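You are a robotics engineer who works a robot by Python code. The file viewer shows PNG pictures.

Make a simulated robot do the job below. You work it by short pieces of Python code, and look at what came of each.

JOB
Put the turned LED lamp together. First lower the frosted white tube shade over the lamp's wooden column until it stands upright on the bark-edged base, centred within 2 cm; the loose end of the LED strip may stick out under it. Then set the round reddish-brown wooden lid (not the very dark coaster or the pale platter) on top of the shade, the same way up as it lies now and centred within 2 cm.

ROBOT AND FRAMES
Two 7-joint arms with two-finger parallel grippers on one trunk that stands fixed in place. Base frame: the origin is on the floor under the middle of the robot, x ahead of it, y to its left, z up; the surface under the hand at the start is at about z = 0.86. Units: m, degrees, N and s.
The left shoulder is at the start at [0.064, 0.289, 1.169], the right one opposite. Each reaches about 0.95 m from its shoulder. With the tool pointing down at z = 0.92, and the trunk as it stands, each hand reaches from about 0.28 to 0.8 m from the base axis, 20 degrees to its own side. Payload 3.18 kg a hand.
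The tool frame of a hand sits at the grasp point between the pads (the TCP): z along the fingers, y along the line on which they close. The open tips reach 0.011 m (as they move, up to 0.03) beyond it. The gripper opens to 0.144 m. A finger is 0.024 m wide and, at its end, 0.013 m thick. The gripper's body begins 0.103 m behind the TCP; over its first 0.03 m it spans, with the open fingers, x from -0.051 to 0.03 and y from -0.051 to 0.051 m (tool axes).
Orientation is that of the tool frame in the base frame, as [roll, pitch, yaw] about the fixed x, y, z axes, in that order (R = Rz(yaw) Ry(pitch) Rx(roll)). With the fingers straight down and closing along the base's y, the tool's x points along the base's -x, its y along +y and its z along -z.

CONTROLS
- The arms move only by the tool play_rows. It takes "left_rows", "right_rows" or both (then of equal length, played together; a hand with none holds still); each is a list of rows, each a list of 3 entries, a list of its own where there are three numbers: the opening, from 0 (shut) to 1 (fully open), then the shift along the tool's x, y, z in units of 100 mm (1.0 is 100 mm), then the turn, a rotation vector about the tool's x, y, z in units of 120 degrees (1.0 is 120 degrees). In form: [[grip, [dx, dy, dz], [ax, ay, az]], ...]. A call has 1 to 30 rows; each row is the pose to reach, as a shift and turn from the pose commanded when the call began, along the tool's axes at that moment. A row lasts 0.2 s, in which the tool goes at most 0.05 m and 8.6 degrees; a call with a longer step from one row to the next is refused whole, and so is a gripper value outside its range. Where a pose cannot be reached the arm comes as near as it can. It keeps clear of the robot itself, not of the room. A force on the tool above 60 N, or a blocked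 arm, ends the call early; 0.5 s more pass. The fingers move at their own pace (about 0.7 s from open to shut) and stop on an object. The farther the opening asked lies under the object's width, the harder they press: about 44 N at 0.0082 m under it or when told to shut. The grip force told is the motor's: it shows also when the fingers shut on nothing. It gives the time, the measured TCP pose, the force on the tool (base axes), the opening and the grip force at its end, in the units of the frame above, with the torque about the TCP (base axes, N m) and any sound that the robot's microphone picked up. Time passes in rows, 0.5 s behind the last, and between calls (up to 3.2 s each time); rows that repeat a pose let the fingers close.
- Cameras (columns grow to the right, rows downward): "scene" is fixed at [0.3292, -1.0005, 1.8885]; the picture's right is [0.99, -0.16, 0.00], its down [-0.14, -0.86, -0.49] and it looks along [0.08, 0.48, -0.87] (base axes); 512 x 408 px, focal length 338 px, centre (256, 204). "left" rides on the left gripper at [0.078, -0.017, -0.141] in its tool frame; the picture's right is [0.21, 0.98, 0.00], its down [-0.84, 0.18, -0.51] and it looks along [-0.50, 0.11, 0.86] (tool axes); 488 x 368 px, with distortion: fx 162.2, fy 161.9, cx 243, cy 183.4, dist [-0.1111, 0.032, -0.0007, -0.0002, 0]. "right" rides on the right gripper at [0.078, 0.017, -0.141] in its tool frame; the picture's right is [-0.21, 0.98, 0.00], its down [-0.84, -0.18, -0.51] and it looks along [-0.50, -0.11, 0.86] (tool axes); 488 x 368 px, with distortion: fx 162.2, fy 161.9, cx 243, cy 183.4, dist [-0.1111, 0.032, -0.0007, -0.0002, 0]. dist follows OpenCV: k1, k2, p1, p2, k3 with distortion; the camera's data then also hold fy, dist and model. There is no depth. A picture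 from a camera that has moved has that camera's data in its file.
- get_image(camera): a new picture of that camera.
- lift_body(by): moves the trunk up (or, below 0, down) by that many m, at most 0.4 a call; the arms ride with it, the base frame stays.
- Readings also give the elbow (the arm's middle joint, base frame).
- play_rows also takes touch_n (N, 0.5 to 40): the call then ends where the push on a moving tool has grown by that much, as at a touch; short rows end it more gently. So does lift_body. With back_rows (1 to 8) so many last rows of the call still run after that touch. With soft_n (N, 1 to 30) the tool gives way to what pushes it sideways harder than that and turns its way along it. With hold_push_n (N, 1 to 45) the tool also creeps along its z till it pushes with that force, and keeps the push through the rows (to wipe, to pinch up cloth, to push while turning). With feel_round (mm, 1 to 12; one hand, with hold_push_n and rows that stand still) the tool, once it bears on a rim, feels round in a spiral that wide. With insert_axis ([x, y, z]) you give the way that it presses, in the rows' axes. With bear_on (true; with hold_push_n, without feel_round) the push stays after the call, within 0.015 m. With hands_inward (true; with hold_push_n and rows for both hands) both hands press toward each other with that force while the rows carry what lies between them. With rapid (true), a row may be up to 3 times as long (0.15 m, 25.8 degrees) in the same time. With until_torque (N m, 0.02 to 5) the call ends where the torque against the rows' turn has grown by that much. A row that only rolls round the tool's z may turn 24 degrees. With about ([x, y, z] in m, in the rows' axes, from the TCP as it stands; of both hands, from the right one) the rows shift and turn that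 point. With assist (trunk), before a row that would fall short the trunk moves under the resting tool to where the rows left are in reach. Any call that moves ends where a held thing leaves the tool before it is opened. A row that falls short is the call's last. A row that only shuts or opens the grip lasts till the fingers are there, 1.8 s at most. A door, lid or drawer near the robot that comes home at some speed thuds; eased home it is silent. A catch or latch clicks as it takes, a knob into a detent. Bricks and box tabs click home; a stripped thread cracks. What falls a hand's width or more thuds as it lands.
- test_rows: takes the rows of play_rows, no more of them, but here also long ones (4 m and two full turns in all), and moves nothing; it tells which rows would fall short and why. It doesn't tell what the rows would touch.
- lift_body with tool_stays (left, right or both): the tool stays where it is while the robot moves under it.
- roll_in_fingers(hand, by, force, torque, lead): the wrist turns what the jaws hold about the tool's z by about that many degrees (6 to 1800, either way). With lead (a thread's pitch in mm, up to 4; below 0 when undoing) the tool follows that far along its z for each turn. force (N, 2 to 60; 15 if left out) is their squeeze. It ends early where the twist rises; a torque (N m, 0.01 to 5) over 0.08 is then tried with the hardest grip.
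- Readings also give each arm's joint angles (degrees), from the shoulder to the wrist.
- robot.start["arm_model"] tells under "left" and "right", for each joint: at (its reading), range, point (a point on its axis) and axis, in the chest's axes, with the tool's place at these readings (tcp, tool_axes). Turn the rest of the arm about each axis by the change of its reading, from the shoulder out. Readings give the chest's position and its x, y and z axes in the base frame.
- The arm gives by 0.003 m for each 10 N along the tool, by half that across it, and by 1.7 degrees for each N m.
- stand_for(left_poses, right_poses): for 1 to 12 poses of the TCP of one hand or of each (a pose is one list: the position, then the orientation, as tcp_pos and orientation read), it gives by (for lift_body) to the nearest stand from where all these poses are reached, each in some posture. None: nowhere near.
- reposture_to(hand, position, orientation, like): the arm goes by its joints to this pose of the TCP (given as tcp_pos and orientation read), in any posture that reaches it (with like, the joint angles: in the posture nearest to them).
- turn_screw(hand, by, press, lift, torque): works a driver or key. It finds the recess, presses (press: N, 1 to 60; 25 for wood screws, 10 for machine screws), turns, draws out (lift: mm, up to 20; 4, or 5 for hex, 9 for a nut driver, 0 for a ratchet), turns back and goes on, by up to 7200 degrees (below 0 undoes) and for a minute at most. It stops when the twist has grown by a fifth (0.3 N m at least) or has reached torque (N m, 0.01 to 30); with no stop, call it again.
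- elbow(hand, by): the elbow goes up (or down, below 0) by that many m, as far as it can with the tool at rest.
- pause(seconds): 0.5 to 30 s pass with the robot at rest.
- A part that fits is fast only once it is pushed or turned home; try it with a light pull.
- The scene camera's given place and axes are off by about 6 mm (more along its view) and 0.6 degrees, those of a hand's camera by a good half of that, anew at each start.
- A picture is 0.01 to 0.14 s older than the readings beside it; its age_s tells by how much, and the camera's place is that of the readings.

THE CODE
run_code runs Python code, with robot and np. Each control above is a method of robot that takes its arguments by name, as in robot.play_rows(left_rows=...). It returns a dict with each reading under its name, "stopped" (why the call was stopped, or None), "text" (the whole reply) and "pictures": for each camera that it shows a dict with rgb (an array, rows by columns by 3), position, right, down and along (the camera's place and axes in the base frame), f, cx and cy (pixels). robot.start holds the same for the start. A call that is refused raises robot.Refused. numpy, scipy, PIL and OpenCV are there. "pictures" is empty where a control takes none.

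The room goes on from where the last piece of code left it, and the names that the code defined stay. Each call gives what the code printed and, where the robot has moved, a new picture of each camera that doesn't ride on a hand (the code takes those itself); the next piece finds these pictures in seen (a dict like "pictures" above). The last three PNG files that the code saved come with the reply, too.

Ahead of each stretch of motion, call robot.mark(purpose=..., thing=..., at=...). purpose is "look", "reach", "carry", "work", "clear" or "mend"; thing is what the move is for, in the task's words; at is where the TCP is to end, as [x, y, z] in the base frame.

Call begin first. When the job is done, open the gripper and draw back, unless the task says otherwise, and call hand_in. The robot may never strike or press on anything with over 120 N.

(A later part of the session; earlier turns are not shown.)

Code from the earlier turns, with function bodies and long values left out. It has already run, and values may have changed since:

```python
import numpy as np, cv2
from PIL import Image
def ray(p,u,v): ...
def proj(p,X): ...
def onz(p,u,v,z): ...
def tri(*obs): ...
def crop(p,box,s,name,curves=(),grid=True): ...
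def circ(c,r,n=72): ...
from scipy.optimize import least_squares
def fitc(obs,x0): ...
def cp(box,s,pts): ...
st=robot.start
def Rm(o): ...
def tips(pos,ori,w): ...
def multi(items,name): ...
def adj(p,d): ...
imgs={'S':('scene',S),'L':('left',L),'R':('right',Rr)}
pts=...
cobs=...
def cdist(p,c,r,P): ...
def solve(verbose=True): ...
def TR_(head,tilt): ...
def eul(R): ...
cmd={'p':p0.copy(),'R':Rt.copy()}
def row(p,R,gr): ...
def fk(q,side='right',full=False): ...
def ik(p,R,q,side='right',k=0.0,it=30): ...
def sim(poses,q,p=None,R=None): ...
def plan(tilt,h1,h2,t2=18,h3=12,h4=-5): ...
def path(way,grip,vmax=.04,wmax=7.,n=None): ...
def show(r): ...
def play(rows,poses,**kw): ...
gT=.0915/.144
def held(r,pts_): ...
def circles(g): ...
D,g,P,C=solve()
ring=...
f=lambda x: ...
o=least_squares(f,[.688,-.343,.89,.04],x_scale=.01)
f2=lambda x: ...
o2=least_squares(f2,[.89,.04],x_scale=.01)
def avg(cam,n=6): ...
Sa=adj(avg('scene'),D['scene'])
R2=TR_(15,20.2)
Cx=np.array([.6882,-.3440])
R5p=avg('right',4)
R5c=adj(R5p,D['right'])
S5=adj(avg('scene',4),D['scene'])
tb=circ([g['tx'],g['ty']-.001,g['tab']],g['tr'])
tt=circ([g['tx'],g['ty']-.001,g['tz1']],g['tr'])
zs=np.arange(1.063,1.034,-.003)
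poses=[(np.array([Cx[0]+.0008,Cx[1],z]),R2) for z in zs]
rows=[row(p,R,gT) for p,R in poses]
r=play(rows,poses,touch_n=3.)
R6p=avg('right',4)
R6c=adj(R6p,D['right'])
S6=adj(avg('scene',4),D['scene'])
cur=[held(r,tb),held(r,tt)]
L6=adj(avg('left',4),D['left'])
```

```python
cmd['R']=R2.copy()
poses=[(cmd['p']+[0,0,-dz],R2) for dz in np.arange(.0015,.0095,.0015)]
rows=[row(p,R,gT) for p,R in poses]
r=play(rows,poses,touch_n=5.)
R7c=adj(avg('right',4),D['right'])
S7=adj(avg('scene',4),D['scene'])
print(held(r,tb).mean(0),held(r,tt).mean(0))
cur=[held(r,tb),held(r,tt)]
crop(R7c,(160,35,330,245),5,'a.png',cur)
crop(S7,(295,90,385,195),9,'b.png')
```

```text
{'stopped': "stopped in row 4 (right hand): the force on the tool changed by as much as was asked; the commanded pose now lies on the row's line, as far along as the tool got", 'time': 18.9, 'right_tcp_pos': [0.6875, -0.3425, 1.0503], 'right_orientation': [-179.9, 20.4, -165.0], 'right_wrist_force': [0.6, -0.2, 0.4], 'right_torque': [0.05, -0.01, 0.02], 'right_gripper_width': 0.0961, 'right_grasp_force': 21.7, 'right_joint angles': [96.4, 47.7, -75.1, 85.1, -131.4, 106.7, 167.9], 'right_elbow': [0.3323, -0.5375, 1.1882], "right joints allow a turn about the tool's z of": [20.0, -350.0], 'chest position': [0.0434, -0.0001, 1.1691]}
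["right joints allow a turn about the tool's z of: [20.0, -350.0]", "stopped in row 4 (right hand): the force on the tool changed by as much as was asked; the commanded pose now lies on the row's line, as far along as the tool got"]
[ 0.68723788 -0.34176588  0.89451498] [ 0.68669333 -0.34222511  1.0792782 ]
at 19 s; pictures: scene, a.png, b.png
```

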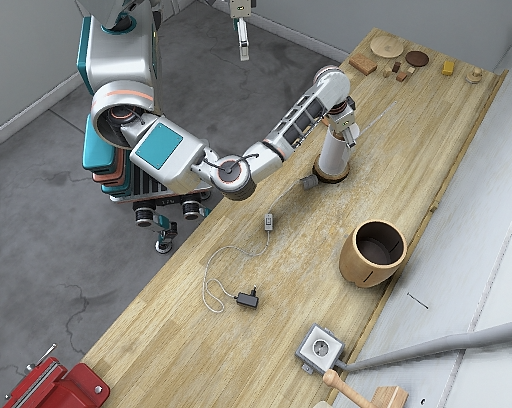

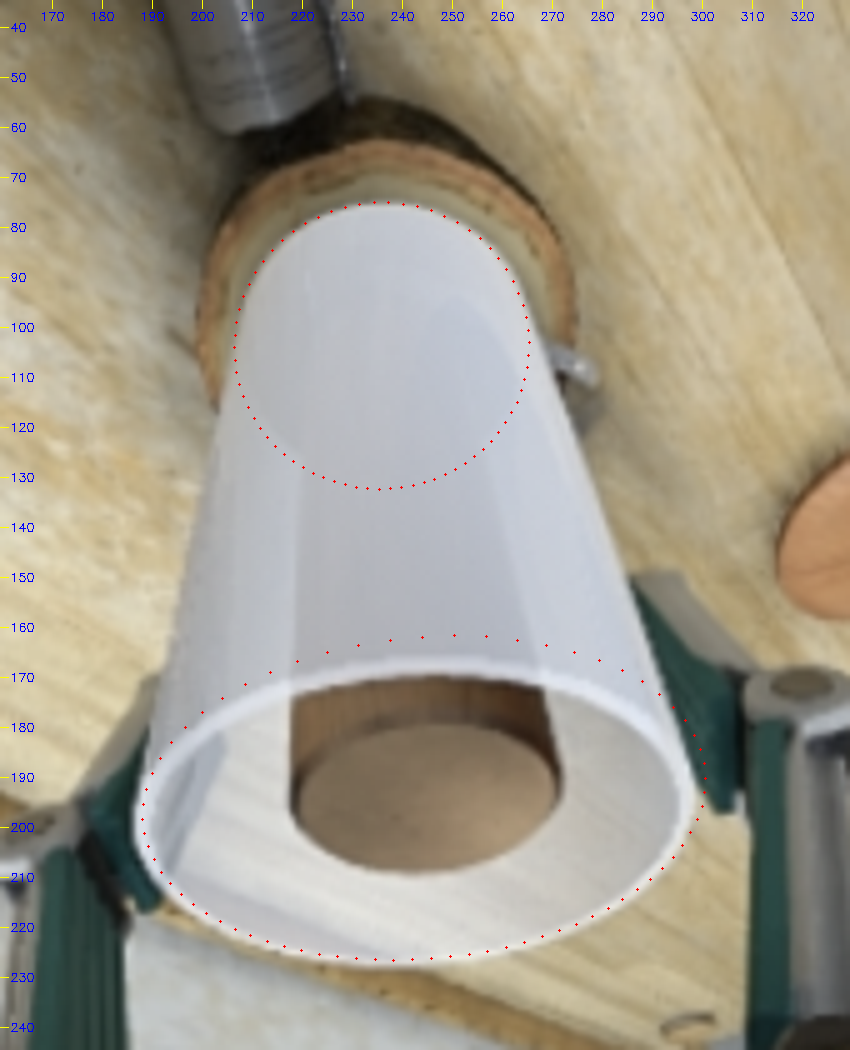

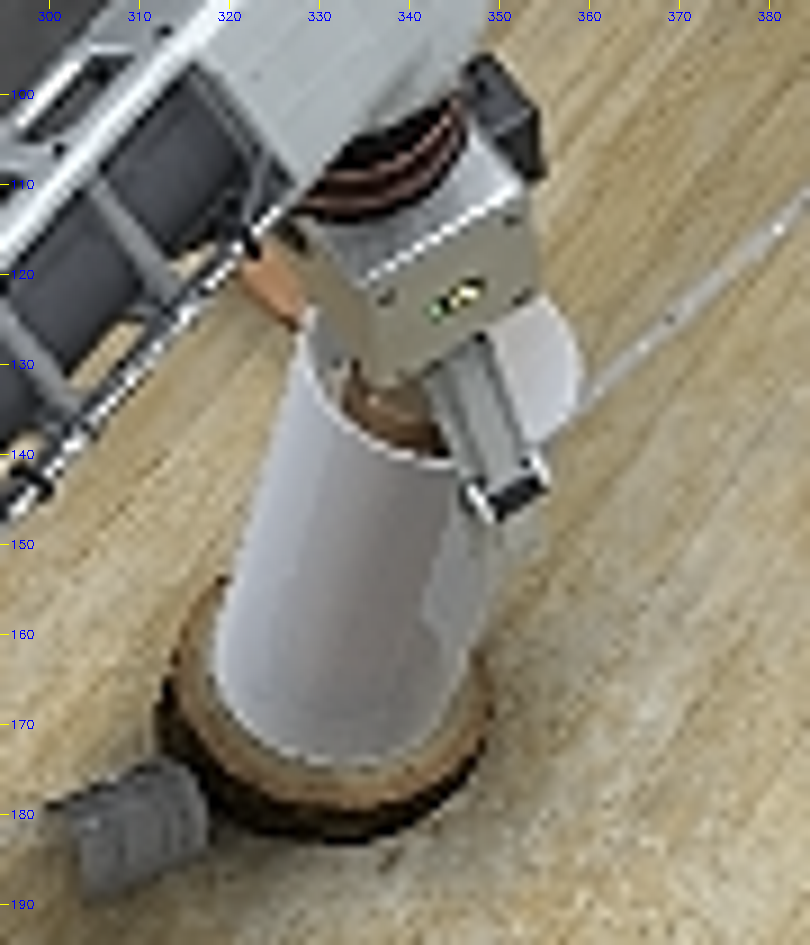

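```python
Rt=Rm(r['right_orientation']);p0=np.array(r['right_tcp_pos'])
def tool_on_x(cam,uv,x,Rt,p0):
    o,d=ray(cam,*uv);o=Rt.T@(o-p0);d=Rt.T@d;return o+d*(x-o[0])/d[0]
def tool_on_y(cam,uv,y,Rt,p0):
    o,d=ray(cam,*uv);o=Rt.T@(o-p0);d=Rt.T@d;return o+d*(y-o[1])/d[1]
R0=Rm(st['right_orientation']);P0=np.array(st['right_tcp_pos'])
print('open: tip',tool_on_x(C['R'],(311.3,149.6),.012,R0,P0),'knuckle',tool_on_x(C['R'],(364.2,174.3),.014,R0,P0),tool_on_x(C['R'],(130.8,217.3),.014,R0,P0))
print('96: tip',tool_on_x(R7c,(286,149.8),.012,Rt,p0),'knuckle',tool_on_x(R7c,(320.2,171.3),.014,Rt,p0),tool_on_x(R7c,(165,200.5),.014,Rt,p0))
R3_=TR_(30,15);Lc=np.array([g['lx'],g['ly'],.885])
way=[(cmd['p']-R2[:,2]*.05,R2),(cmd['p']-R2[:,2]*.085+[0,.02,.005],TR_(17,19.5)),([.705,-.20,1.11],TR_(25,17)),([.738,-.128,1.03],R3_),(Lc-R3_[:,2]*.07,R3_)]
rows,poses=path(way,1.)
print(len(rows),robot.test_rows(right_rows=rows)['text'])
def segd(a,b,n=20):
    X=a+(b-a)*np.linspace(0,1,n)[:,None]
    dr=np.maximum(np.linalg.norm(X[:,:2]-Cx,axis=1)-.055,0);dz=np.maximum(X[:,2]-1.09,0);return np.hypot(dr,dz).min()
q=np.array(r['right_joint angles'])
for p,R in poses+[(Lc,R3_)]:
    q,e=ik(p,R,q);_,_,Ps,_=fk(q,full=True)
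    tipd=min(segd(p+R@[0,s*.079,.011],p+R@[0,s*.085,-.05]) for s in(-1,1))
    print(np.round(p,3),np.round(q),round(e,4),'forearm',round(min(segd(Ps[3],Ps[4]),segd(Ps[4],Ps[5])),3),'finger',round(tipd,3))
```

```text
open: tip [0.012      0.07252593 0.01182657] knuckle [ 0.014       0.08557665 -0.05042621] [ 0.014      -0.08332115 -0.05305099]
96: tip [0.012      0.04909571 0.02164896] knuckle [ 0.014       0.06034428 -0.03797057] [ 0.014      -0.0601589  -0.03829876]
13 every row is in reach
[ 0.683 -0.345  1.062] [  98.   48.  -75.   86. -131.  108.  167.] 0.0 forearm 0.209 finger 0.024
[ 0.674 -0.347  1.087] [ 100.   49.  -75.   86. -131.  111.  166.] 0.0 forearm 0.233 finger 0.024
[ 0.663 -0.34   1.123] [ 105.   48.  -76.   86. -130.  116.  164.] 0.0 forearm 0.268 finger 0.028
[ 0.663 -0.308  1.133] [ 106.   44.  -77.   84. -130.  117.  163.] 0.0 forearm 0.271 finger 0.033
[ 0.676 -0.271  1.128] [ 106.   39.  -77.   81. -130.  116.  163.] 0.0 forearm 0.258 finger 0.028
[ 0.69  -0.236  1.121] [ 105.   34.  -77.   77. -130.  115.  162.] 0.0 forearm 0.245 finger 0.02
[ 0.705 -0.201  1.11 ] [ 104.   28.  -78.   71. -130.  114.  161.] 0.0 forearm 0.231 finger 0.036
[ 0.717 -0.17   1.09 ] [ 103.   23.  -78.   67. -130.  112.  160.] 0.0 forearm 0.214 finger 0.065
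[ 0.728 -0.145  1.062] [ 101.   19.  -79.   62. -130.  110.  159.] 0.0 forearm 0.193 finger 0.085
[ 0.738 -0.128  1.029] [  98.   16.  -79.   59. -130.  107.  159.] 0.0 forearm 0.17 finger 0.104
[ 0.746 -0.119  0.991] [  94.   15.  -79.   57. -131.  103.  160.] 0.0 forearm 0.146 finger 0.115
[ 0.75  -0.116  0.966] [  92.   14.  -78.   56. -132.  101.  161.] 0.0 forearm 0.13 finger 0.12
[ 0.752 -0.116  0.953] [  91.   14.  -78.   56. -132.   99.  161.] 0.0 forearm 0.123 finger 0.121
[ 0.767 -0.107  0.885] [  85.    9.  -78.   48. -133.   92.  160.] 0.0 forearm 0.1 finger 0.137
at 19 s; pictures: scene
```

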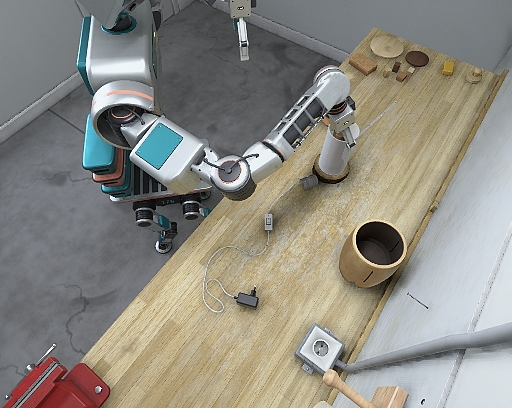

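```python
cmd['R']=R2.copy()
p1=cmd['p'].copy()
end=p1-R2[:,2]*.085+[0,.012,.005]
robot.mark(purpose='clear',thing='frosted white tube shade',at=list(map(float,end)))
rows,poses=path([(p1-R2[:,2]*.05,R2),(end,TR_(17,19.5))],.94,vmax=.03)
pre_rows=[row(p1,R2,w) for w in(.72,.85,.94)]
r=play(pre_rows+rows,poses)
R8p=avg('right',4);R8c=adj(R8p,D['right'])
S8p=avg('scene',4);S8=adj(S8p,D['scene'])
cur=[circ([.688,-.3435,.895],.048),circ([.688,-.3435,1.0795],.048)]
crop(R8c,(160,55,360,215),6,'a.png',cur)
crop(S8,(295,90,385,195),9,'b.png',cur)
```

```text
{'stopped': None, 'time': 21.8, 'right_tcp_pos': [0.6612, -0.3402, 1.1348], 'right_orientation': [-180.0, 19.6, -163.1], 'right_wrist_force': [0.7, -0.3, 0.1], 'right_torque': [-0.01, 0.0, 0.03], 'right_gripper_width': 0.1352, 'right_grasp_force': 0.3, 'right_joint angles': [106.3, 47.6, -76.3, 84.7, -129.9, 117.2, 161.3], 'right_elbow': [0.3215, -0.5378, 1.2353], "right joints allow a turn about the tool's z of": [30.0, -340.0], 'chest position': [0.0434, -0.0, 1.1691]}
["right joints allow a turn about the tool's z of: [30.0, -340.0]"]
at 22 s; pictures: scene, a.png, b.png
```

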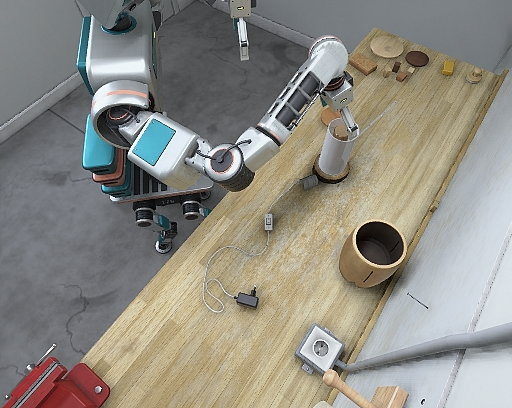

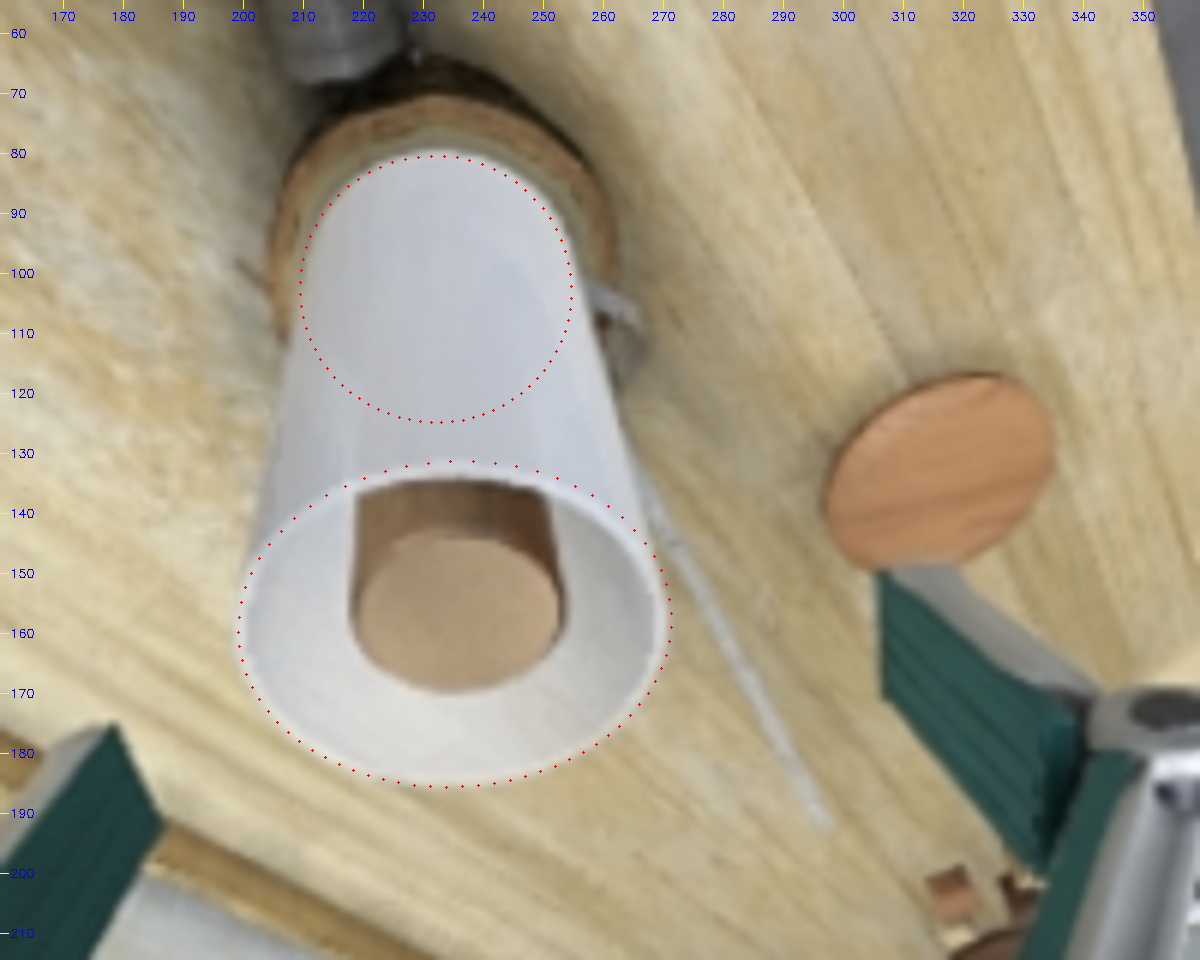

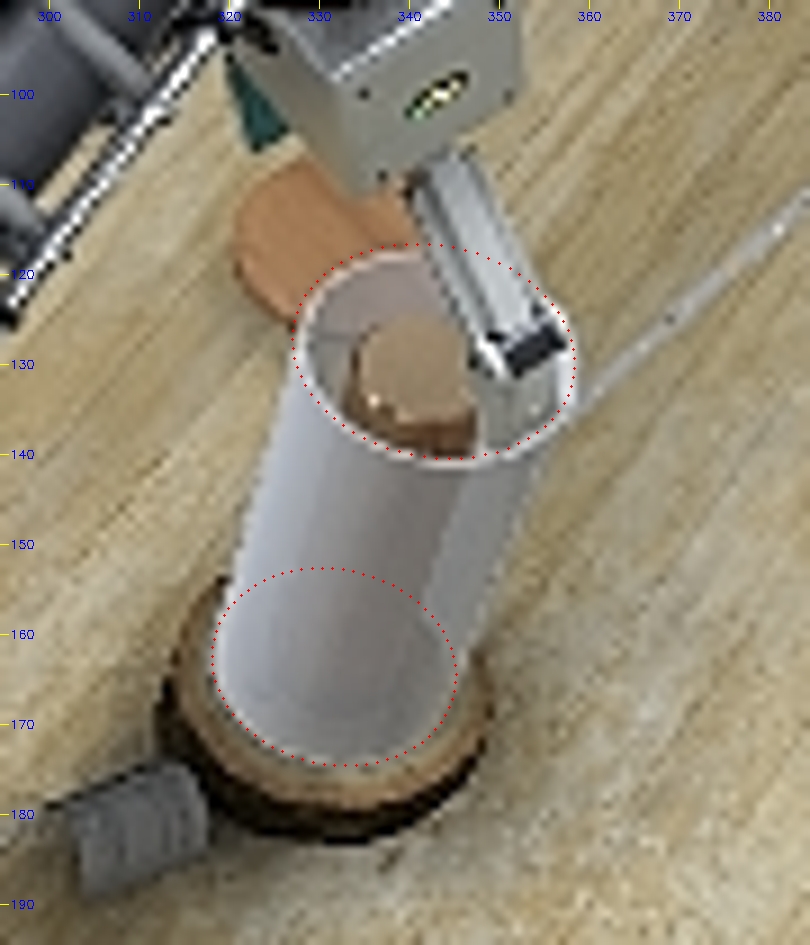

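```python
way=[([.70,-.21,1.12],TR_(25,17)),([.738,-.128,1.03],R3_),(Lc-R3_[:,2]*.06,R3_)]
rows,poses=path(way,.94)
print(len(rows),robot.test_rows(right_rows=rows)['text'])
robot.mark(purpose='reach',thing='round reddish-brown wooden lid',at=[float(Lc[0]),float(Lc[1]),.882])
r=play(rows,poses)
R9p=avg('right',4);R9c=adj(R9p,D['right'])
S9p=avg('scene',4);S9=adj(S9p,D['scene'])
cur=[circ([g['lx'],g['ly'],g['lz']],g['lr'])]
crop(R9c,(0,0,488,368),3,'a.png',cur,grid=False)
crop(R9c,(190,120,300,210),10,'b.png')
crop(S9,(270,40,400,195),7,'c.png')
```

```text
11 every row is in reach
{'stopped': None, 'time': 24.4, 'right_tcp_pos': [0.7551, -0.117, 0.9429], 'right_orientation': [-180.0, 14.9, -149.9], 'right_wrist_force': [-0.6, -0.8, 0.2], 'right_torque': [-0.05, 0.01, -0.02], 'right_gripper_width': 0.1352, 'right_grasp_force': 0.0, 'right_joint angles': [90.1, 13.4, -78.3, 54.8, -132.2, 98.6, 160.3], 'right_elbow': [0.424, -0.3409, 1.1486], "right joints allow a turn about the tool's z of": [20.0, -340.0], 'chest position': [0.0434, -0.0, 1.1692]}
["right joints allow a turn about the tool's z of: [20.0, -340.0]"]
at 24 s; pictures: scene, a.png, b.png, c.png
```

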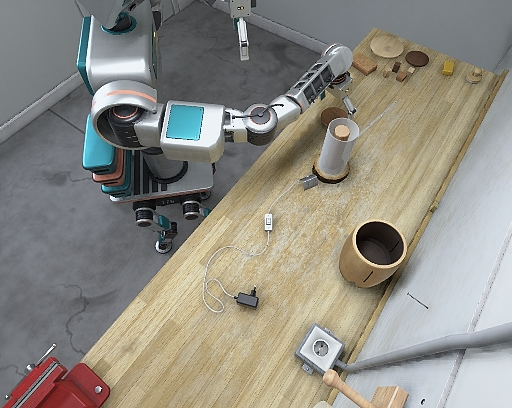

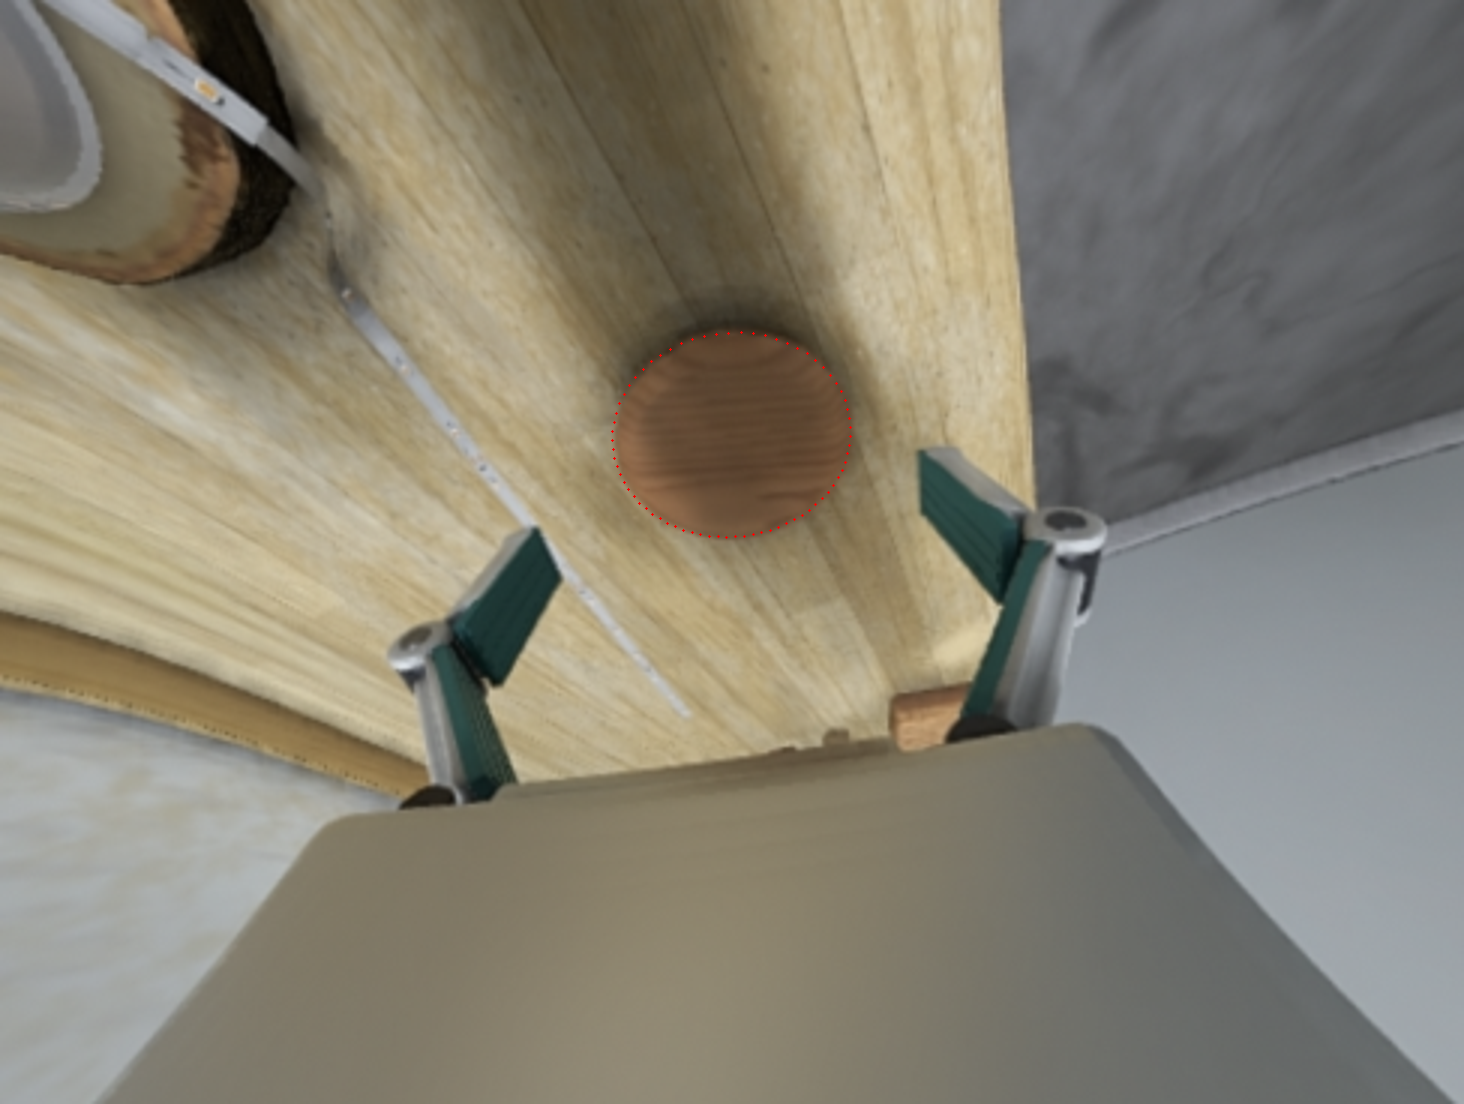

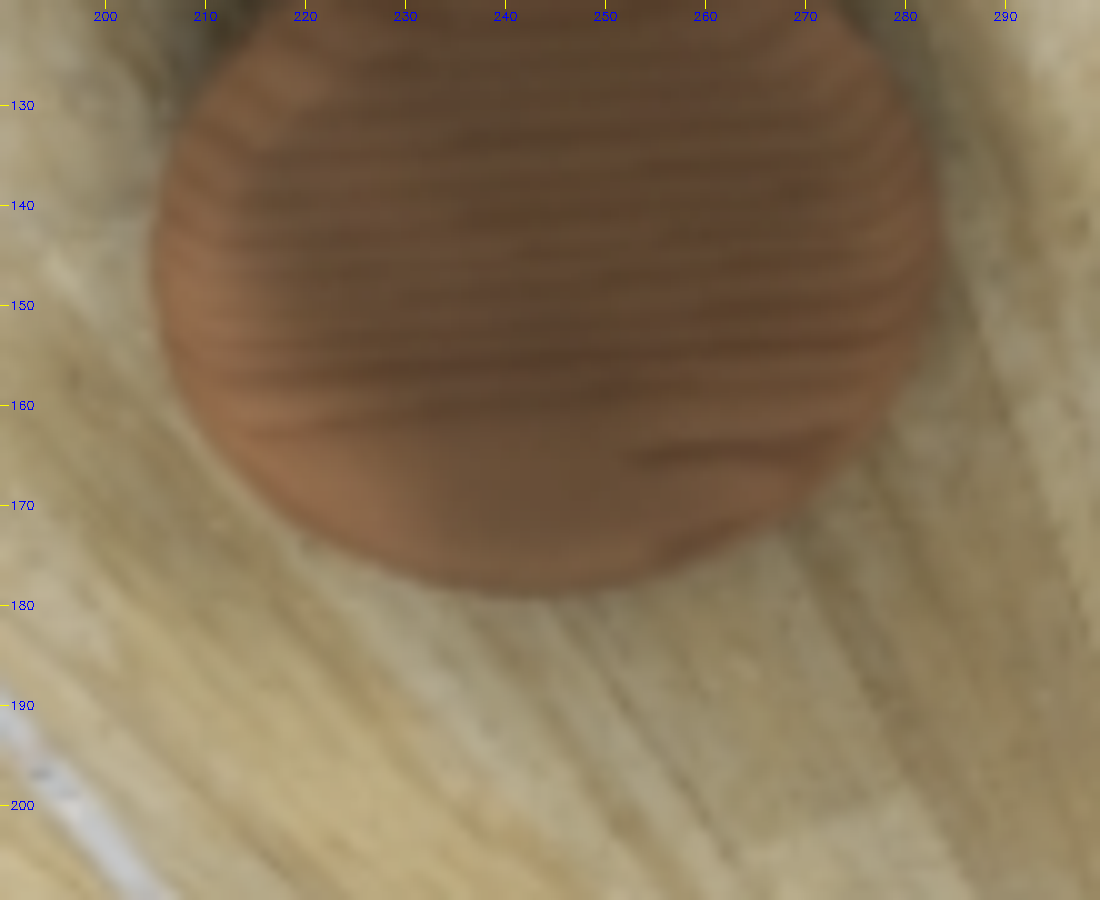

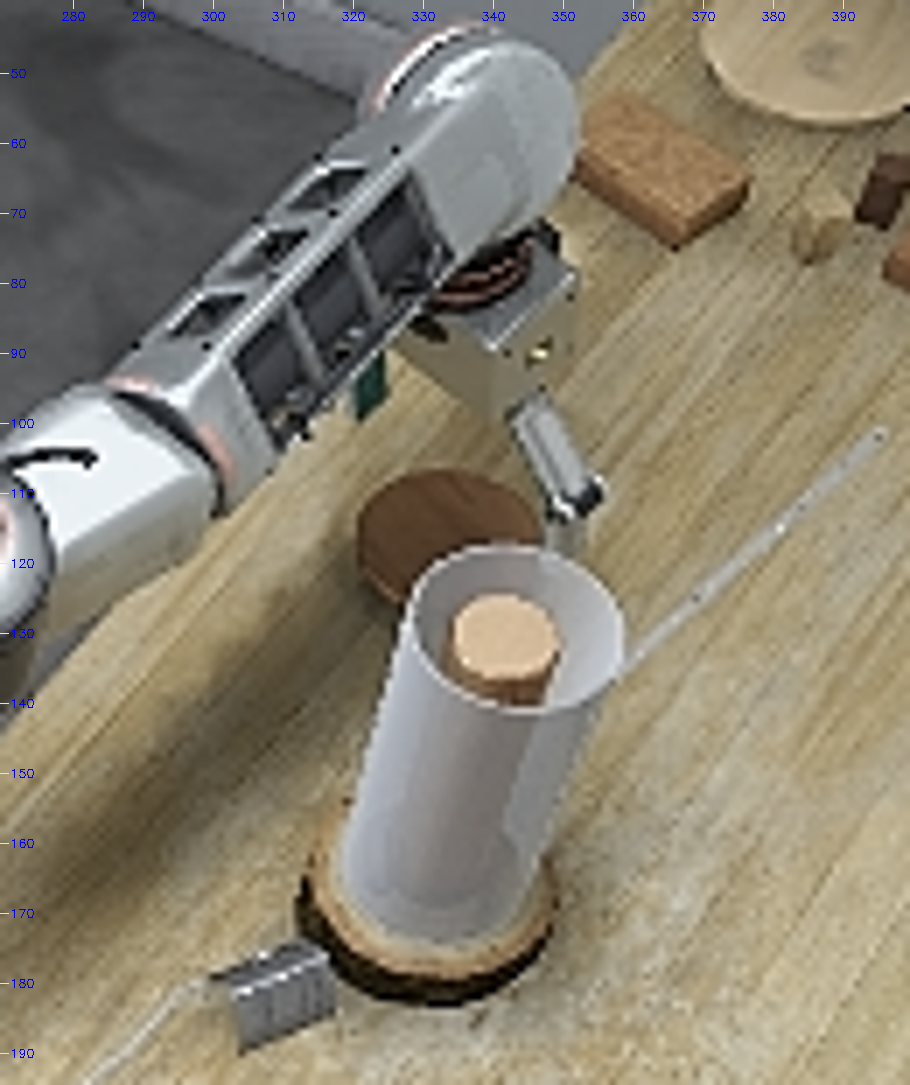

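```python
from scipy.ndimage import map_coordinates, gaussian_filter
def ortho(cam,z,X,Y):
    uv=proj(cam,np.c_[X.ravel(),Y.ravel(),np.full(X.size,z)])
    return np.stack([map_coordinates(cam['rgb'][...,c].astype(float),[uv[:,1],uv[:,0]],order=3).reshape(X.shape) for c in range(3)],-1)
a=R9c['rgb'].astype(float)
q=dict(R9c);q['rgb']=np.clip((a/255)**.7*300,0,255).astype(np.uint8)
crop(q,(190,95,300,190),10,'a.png')
for uv in[(0,0)]:
    print('strip end',tri((R9c,229.5,238.5),(R8c,297,192.7),(S9,395.8,101)))
X,Y=np.meshgrid(np.arange(.66,.90,.001),np.arange(-.22,.02,.001))
ims=[ortho(c,.858,X,Y) for c in(R9c,R8c,C['R4'])]
Image.fromarray(np.clip(np.concatenate(ims,1),0,255).astype(np.uint8)).resize((1440,480)).save('b.png')
```

```text
strip end (array([ 1.05107889, -0.05419349,  0.85544264]), [array([-0.73, -0.81]), array([0.56, 0.26]), array([ 0.15, -0.12])])
at 24 s; pictures: a.png, b.png
```

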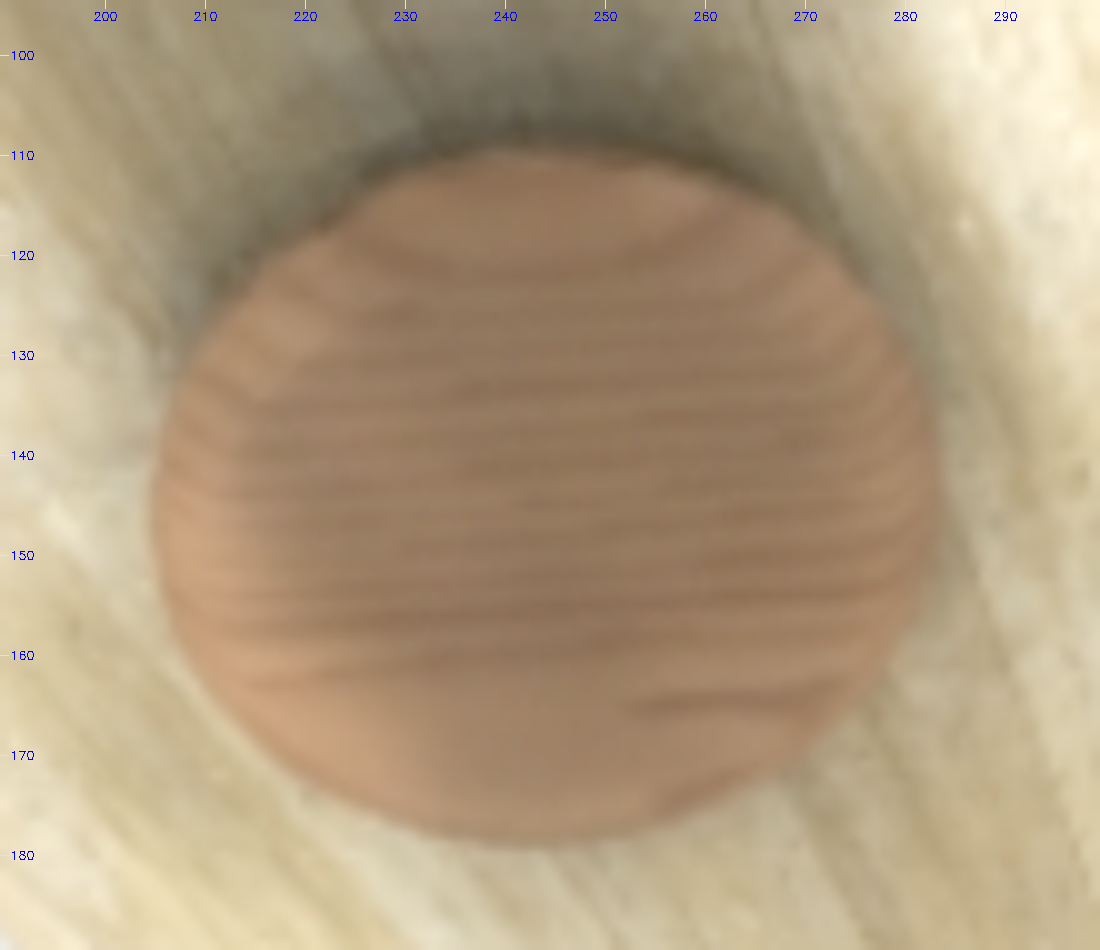

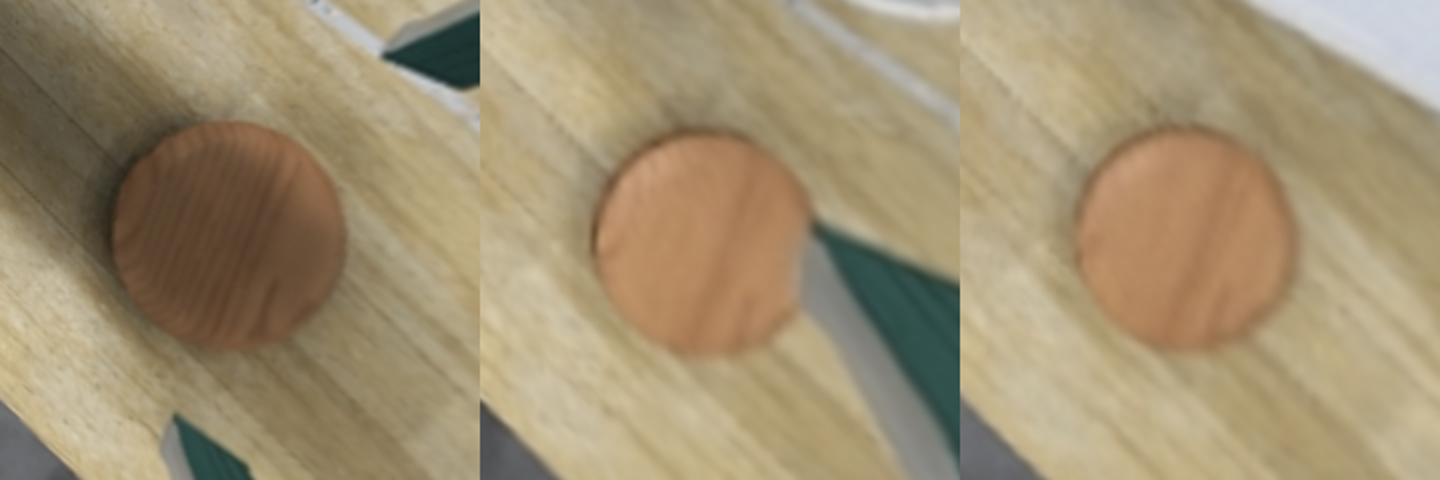

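```python
imgs['R9']=('right',R9p);imgs['R8']=('right',R8p)
cobs['lid'].append(('R9',cp((190,95),10,[(151,510),(180,375),(260,268),(420,165),(540,146),(700,172),(830,250),(915,365),(942,480),(900,645),(790,765),(660,828),(535,849),(380,822),(260,745),(180,635)])))
cobs['lid'].append(('R8',cp((160,55),6,[(823,500),(850,435),(910,390),(980,372),(1035,392),(1056,440),(1030,510),(985,550),(845,553)])))
cobs['ctop'].append(('R8',cp((160,55),6,[(356,610),(385,560),(460,536),(530,558),(560,605),(535,662),(455,692),(385,668)])))
pts['send']=[('R9',229.5,238.5),('R8',297,192.7),('S',395.8,101)]
G0=dict(g)
D,g,P,C=solve(False)
def hp(a): 
    a=a.mean(-1);return gaussian_filter(a,1.5)-gaussian_filter(a,6)
X,Y=np.meshgrid(np.arange(.62,.90,.001),np.arange(-.20,.02,.001))
edge=np.array([onz(C['R9'],333,0,.858),onz(C['R9'],343,150,.858)]);e=edge[1]-edge[0];e/=np.linalg.norm(e)
dedge=(X-edge[0,0])*e[1]-(Y-edge[0,1])*e[0]
m=(np.hypot(X-.77,Y+.105)>.085)&(dedge>.02)&(X<.78)&(Y>-.19)
for z in np.arange(.848,.870,.002):
    A=hp(ortho(C['R9'],z,X,Y))[m];print(round(z,3),[round(np.corrcoef(A,hp(ortho(C[k],z,X,Y))[m])[0,1],3) for k in('R8','R4','S','L')])
```

```text
scene [-12.3   6.2   3.2] [-0.41 -0.42  0.38]
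left [ 1.8 -2.6 -1.1] [-0.18  0.2  -0.04]
right [0.7 1.7 2.6] [ 0.03 -0.12  0.25]
tx 0.3692 +- 0.0009
ty -0.8747 +- 0.0007
tz1 1.0423 +- 0.0011
tab 0.8575 +- 0.002
tr 0.0479 +- 0.0003
cx 0.6877 +- 0.001
cy -0.343 +- 0.0006
cz1 1.0693 +- 0.0012
cr 0.0236 +- 0.0003
bz 0.8815 +- 0.002
bx 0.6903 +- 0.0013
by -0.3405 +- 0.0008
br 0.0638 +- 0.0006
lx 0.7669 +- 0.0012
ly -0.1056 +- 0.0008
lz 0.869 +- 0.0018
lr 0.0548 +- 0.0005
cz0 0.8957 +- 0.0026
sw1 [ 0.4302 -0.4984  0.8706]
sw2 [ 0.4227 -0.5415  0.8704]
sock [ 0.4922 -0.9306  0.9102]
hole [ 0.6584 -0.3501  0.8939]
corner [1.1214 0.4377 0.8575]
plat [1.1191 0.2585 0.87  ]
blk1 [0.9246 0.2067 0.8579]
blk2 [0.977  0.1143 0.8575]
plug [ 0.2802 -0.7497  0.8757]
plugc [ 0.3492 -0.768   0.8925]
send [ 1.0509 -0.0533  0.8562]
0.848 [np.float64(0.355), np.float64(0.304), np.float64(0.301), np.float64(-0.064)]
0.85 [np.float64(0.37), np.float64(0.309), np.float64(0.293), np.float64(-0.006)]
0.852 [np.float64(0.382), np.float64(0.313), np.float64(0.272), np.float64(0.09)]
0.854 [np.float64(0.392), np.float64(0.316), np.float64(0.242), np.float64(0.192)]
0.856 [np.float64(0.388), np.float64(0.314), np.float64(0.2), np.float64(0.262)]
0.858 [np.float64(0.375), np.float64(0.308), np.float64(0.151), np.float64(0.273)]
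0.86 [np.float64(0.357), np.float64(0.302), np.float64(0.098), np.float64(0.227)]
0.862 [np.float64(0.328), np.float64(0.289), np.float64(0.047), np.float64(0.134)]
0.864 [np.float64(0.298), np.float64(0.275), np.float64(0.005), np.float64(0.033)]
0.866 [np.float64(0.269), np.float64(0.261), np.float64(-0.032), np.float64(-0.048)]
0.868 [np.float64(0.24), np.float64(0.246), np.float64(-0.061), np.float64(-0.098)]
0.87 [np.float64(0.212), np.float64(0.231), np.float64(-0.091), np.float64(-0.112)]
at 24 s; pictures: none, as the robot has not moved
```

```python
Lg=np.array([g['lx']-.0032*np.cos(np.radians(30)),g['ly']-.0032*np.sin(np.radians(30)),.881])
rows,poses=path([(Lg,R3_)],lambda u:.94-.06*u,vmax=.02)
gL=.104/.144
for w in(.118/.144,gL,gL,gL):
    rows.append(row(Lg,R3_,w));poses.append((Lg,R3_))
r=play(rows,poses)
R10p=avg('right',4);R10c=adj(R10p,D['right'])
cur=[circ([g['lx'],g['ly'],g['lz']],g['lr'])]
crop(R10c,(160,115,330,235),7,'a.png',cur)
L10=adj(avg('left',4),D['left'])
crop(L10,(140,165,250,255),9,'b.png')
```

```text
{'stopped': None, 'time': 27.4, 'right_tcp_pos': [0.7636, -0.109, 0.885], 'right_orientation': [-180.0, 14.9, -149.9], 'right_wrist_force': [-2.3, -1.3, 8.5], 'right_mean force': [-1.69, -0.65, 7.06], 'right_torque': [-0.06, 0.11, 0.02], 'right_gripper_width': 0.1065, 'right_grasp_force': 11.6, 'right_joint angles': [85.2, 10.2, -78.0, 49.1, -132.8, 92.6, 160.2], 'right_elbow': [0.4259, -0.3212, 1.1217], "right joints allow a turn about the tool's z of": [20.0, -340.0], 'chest position': [0.0431, 0.0001, 1.169]}
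["right joints allow a turn about the tool's z of: [20.0, -340.0]"]
at 27 s; pictures: scene, a.png, b.png
```

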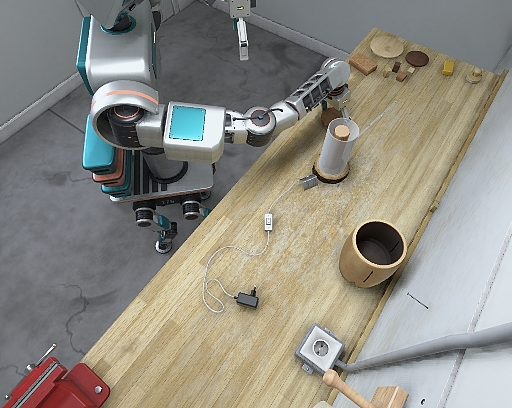

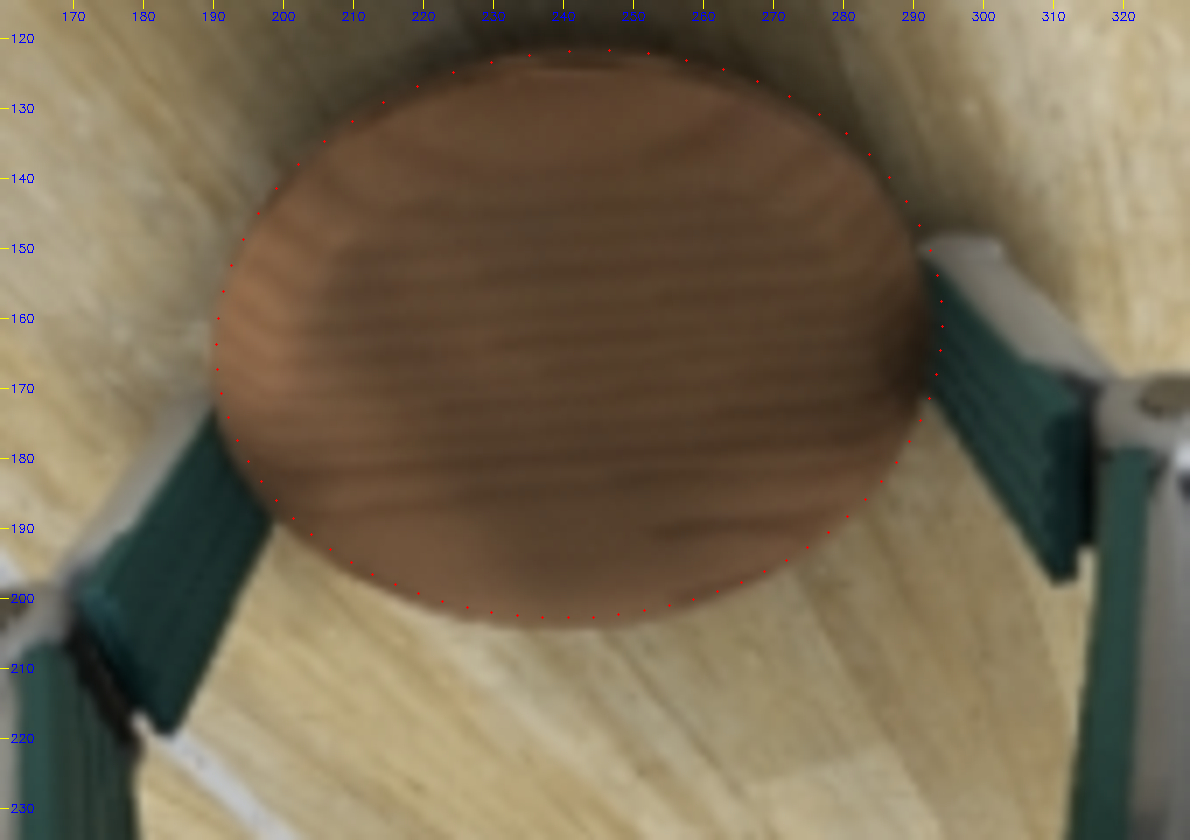

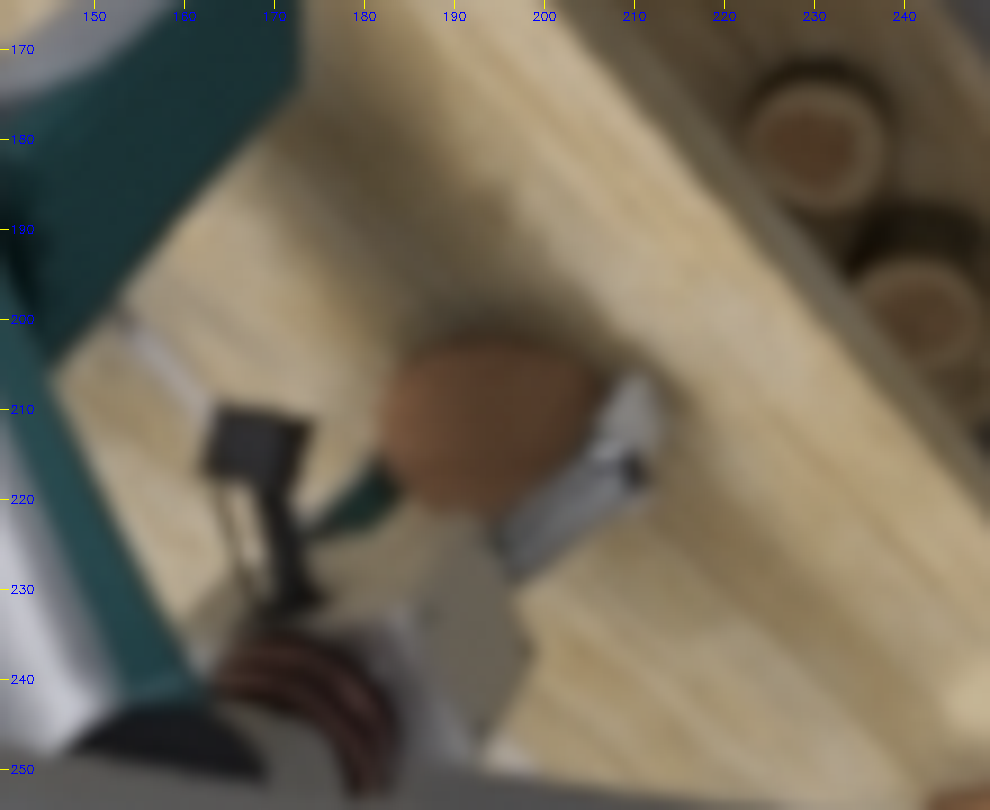

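```python
lp=cp((160,115),7,[(212,350),(240,240),(330,135),(450,75),(570,55),(700,72),(820,135),(895,215),(925,330),(880,470),(790,560),(680,612),(560,631),(440,615),(330,565),(240,465)])
pg2=np.array(r['right_tcp_pos']);Rg2=Rm(r['right_orientation'])
for rr in(.0535,.0545,.0555):
    o=least_squares(lambda x:cdist(R10c,x,rr,lp),[.767,-.106,.869],x_scale=.01);print(rr,o.x,Rg2.T@(o.x-pg2),np.round(o.fun,1))
print('tip',tool_on_x(R10c,(291,150),.012,Rg2,pg2),tool_on_y(R10c,(291,150),.0533,Rg2,pg2),'pad base',tool_on_y(R10c,(310.7,197.8),.0533,Rg2,pg2),tool_on_y(R10c,(183,219.5),-.0533,Rg2,pg2))
top=cp((270,40),7,[(402,635),(430,580),(510,546),(585,570),(624,635),(600,690),(520,713),(440,690)])
top8=cp((160,55),6,[(238,630),(275,530),(360,480),(450,464),(560,485),(640,545),(669,620),(630,710),(550,765),(450,786),(340,760),(265,700)])
o=least_squares(lambda x:np.r_[cdist(C['S'],x[:3],x[3],top),cdist(C['R8'],x[:3],x[3],top8)],[.688,-.344,1.079,.048],x_scale=.01);print('shade top',o.x,np.round(o.fun,1))
ST=o.x.copy()
```

```text
0.0535 [ 0.7657016  -0.10794158  0.87284647] [ 0.00085504 -0.00013828  0.01234889] [-1.  -0.6  0.2  0.6  0.8  0.6 -0.3 -0.3 -0.8 -0.6  0.1  0.7  1.   0.8
  0.4 -0.5]
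0.0545 [ 0.76765133 -0.10719557  0.87045476] [-0.00052162 -0.00047068  0.01519012] [-1.  -0.6  0.2  0.6  0.8  0.6 -0.3 -0.3 -0.8 -0.6  0.1  0.7  1.   0.8
  0.4 -0.5]
0.0555 [ 0.76960105 -0.10644956  0.86806305] [-0.00189827 -0.00080308  0.01803134] [-1.  -0.6  0.2  0.6  0.8  0.6 -0.3 -0.3 -0.8 -0.6  0.1  0.7  1.   0.8
  0.4 -0.5]
tip [0.012      0.05407972 0.01779278] [0.01333765 0.0533     0.01442329] pad base [-0.00666298  0.0533     -0.03994265] [-0.00848614 -0.0533     -0.03763009]
shade top [ 0.69064809 -0.34389274  1.07577949  0.04832581] [ 1.  -1.  -0.1 -0.1 -0.5 -0.1  0.1  0.9  0.1  0.7 -0.1 -0.4 -0.5 -0.2
  0.6  0.3  0.2  0.4 -0.4 -0.5]
at 27 s; pictures: none, as the robot has not moved
```

```python
gL=.1005/.144
lidT=np.array([0.0002,-.0003,.0138])   # lid centre in tool axes
R4_=TR_(22,15)
SC=np.array([.689,-.344])
tgt=np.r_[SC,1.118-.0]-np.r_[(R4_@lidT)[:2],0]
print(tgt)
start=np.array([Lg[0],Lg[1],.8835])
pre_rows=[row(start,R3_,gL)]*2
keep=cmd['p'].copy()
way=[([.762,-.109,.93],R3_),([.742,-.135,1.06],TR_(29,15)),([.715,-.225,1.14],TR_(26,15)),([tgt[0]+.003,tgt[1]+.018,1.138],TR_(22.5,15)),(tgt,R4_)]
rows,poses=path(way,gL,vmax=.035)
print(len(rows),robot.test_rows(right_rows=pre_rows+rows)['text'])
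for p,R in poses:
    c=p+R@lidT;print(np.round(p,3),'gap xy',round(np.linalg.norm(c[:2]-SC)-.048-.07,3),'z',round(p[2]-.025-1.079,3))
```

```text
[ 0.68575511 -0.34498746  1.118     ]
15 every row is in reach
[ 0.764 -0.107  0.892] gap xy 0.133 z -0.212
[ 0.763 -0.108  0.915] gap xy 0.131 z -0.189
[ 0.76  -0.111  0.949] gap xy 0.128 z -0.155
[ 0.756 -0.115  0.983] gap xy 0.123 z -0.121
[ 0.751 -0.122  1.016] gap xy 0.115 z -0.088
[ 0.745 -0.131  1.049] gap xy 0.104 z -0.055
[ 0.738 -0.145  1.079] gap xy 0.089 z -0.025
[ 0.731 -0.165  1.105] gap xy 0.067 z 0.001
[ 0.724 -0.191  1.127] gap xy 0.041 z 0.023
[ 0.716 -0.221  1.14 ] gap xy 0.01 z 0.036
[ 0.707 -0.254  1.14 ] gap xy -0.025 z 0.036
[ 0.698 -0.287  1.139] gap xy -0.059 z 0.035
[ 0.69  -0.321  1.138] gap xy -0.093 z 0.034
[ 0.687 -0.339  1.128] gap xy -0.112 z 0.024
[ 0.686 -0.345  1.118] gap xy -0.118 z 0.014
at 27 s; pictures: scene
```

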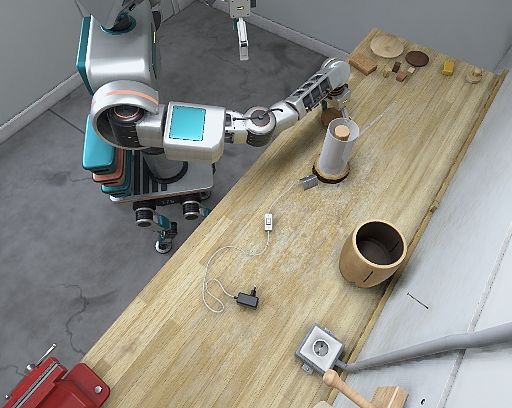

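```python
robot.mark(purpose='carry',thing='round reddish-brown wooden lid',at=[float(tgt[0]),float(tgt[1]),1.098])
r=play(pre_rows+rows,poses)
R11p=avg('right',4);R11c=adj(R11p,D['right'])
S11=adj(avg('scene',4),D['scene']);L11=adj(avg('left',4),D['left'])
def lidc(r):
    p=np.array(r['right_tcp_pos']);R=Rm(r['right_orientation']);return p+R@lidT
print(lidc(r))
cur=[circ(lidc(r),.054),circ([SC[0],SC[1],1.078],.048)]
crop(R11c,(160,55,330,235),6,'a.png',cur)
crop(S11,(305,85,385,190),10,'b.png',cur)
crop(L11,(30,185,130,270),10,'c.png',cur)
```

```text
{'stopped': None, 'time': 31.3, 'right_tcp_pos': [0.6873, -0.347, 1.1186], 'right_orientation': [-179.9, 14.9, -157.9], 'right_wrist_force': [-0.4, 0.8, -1.1], 'right_torque': [-0.02, -0.02, 0.03], 'right_gripper_width': 0.1065, 'right_grasp_force': 23.7, 'right_joint angles': [107.7, 42.3, -81.4, 72.7, -127.3, 117.4, 149.8], 'right_elbow': [0.3443, -0.5121, 1.2431], "right joints allow a turn about the tool's z of": [40.0, -330.0], 'chest position': [0.0432, 0.0002, 1.1686]}
["right joints allow a turn about the tool's z of: [40.0, -330.0]"]
[ 0.69053045 -0.34603804  1.10521311]
at 31 s; pictures: scene, a.png, b.png, c.png
```

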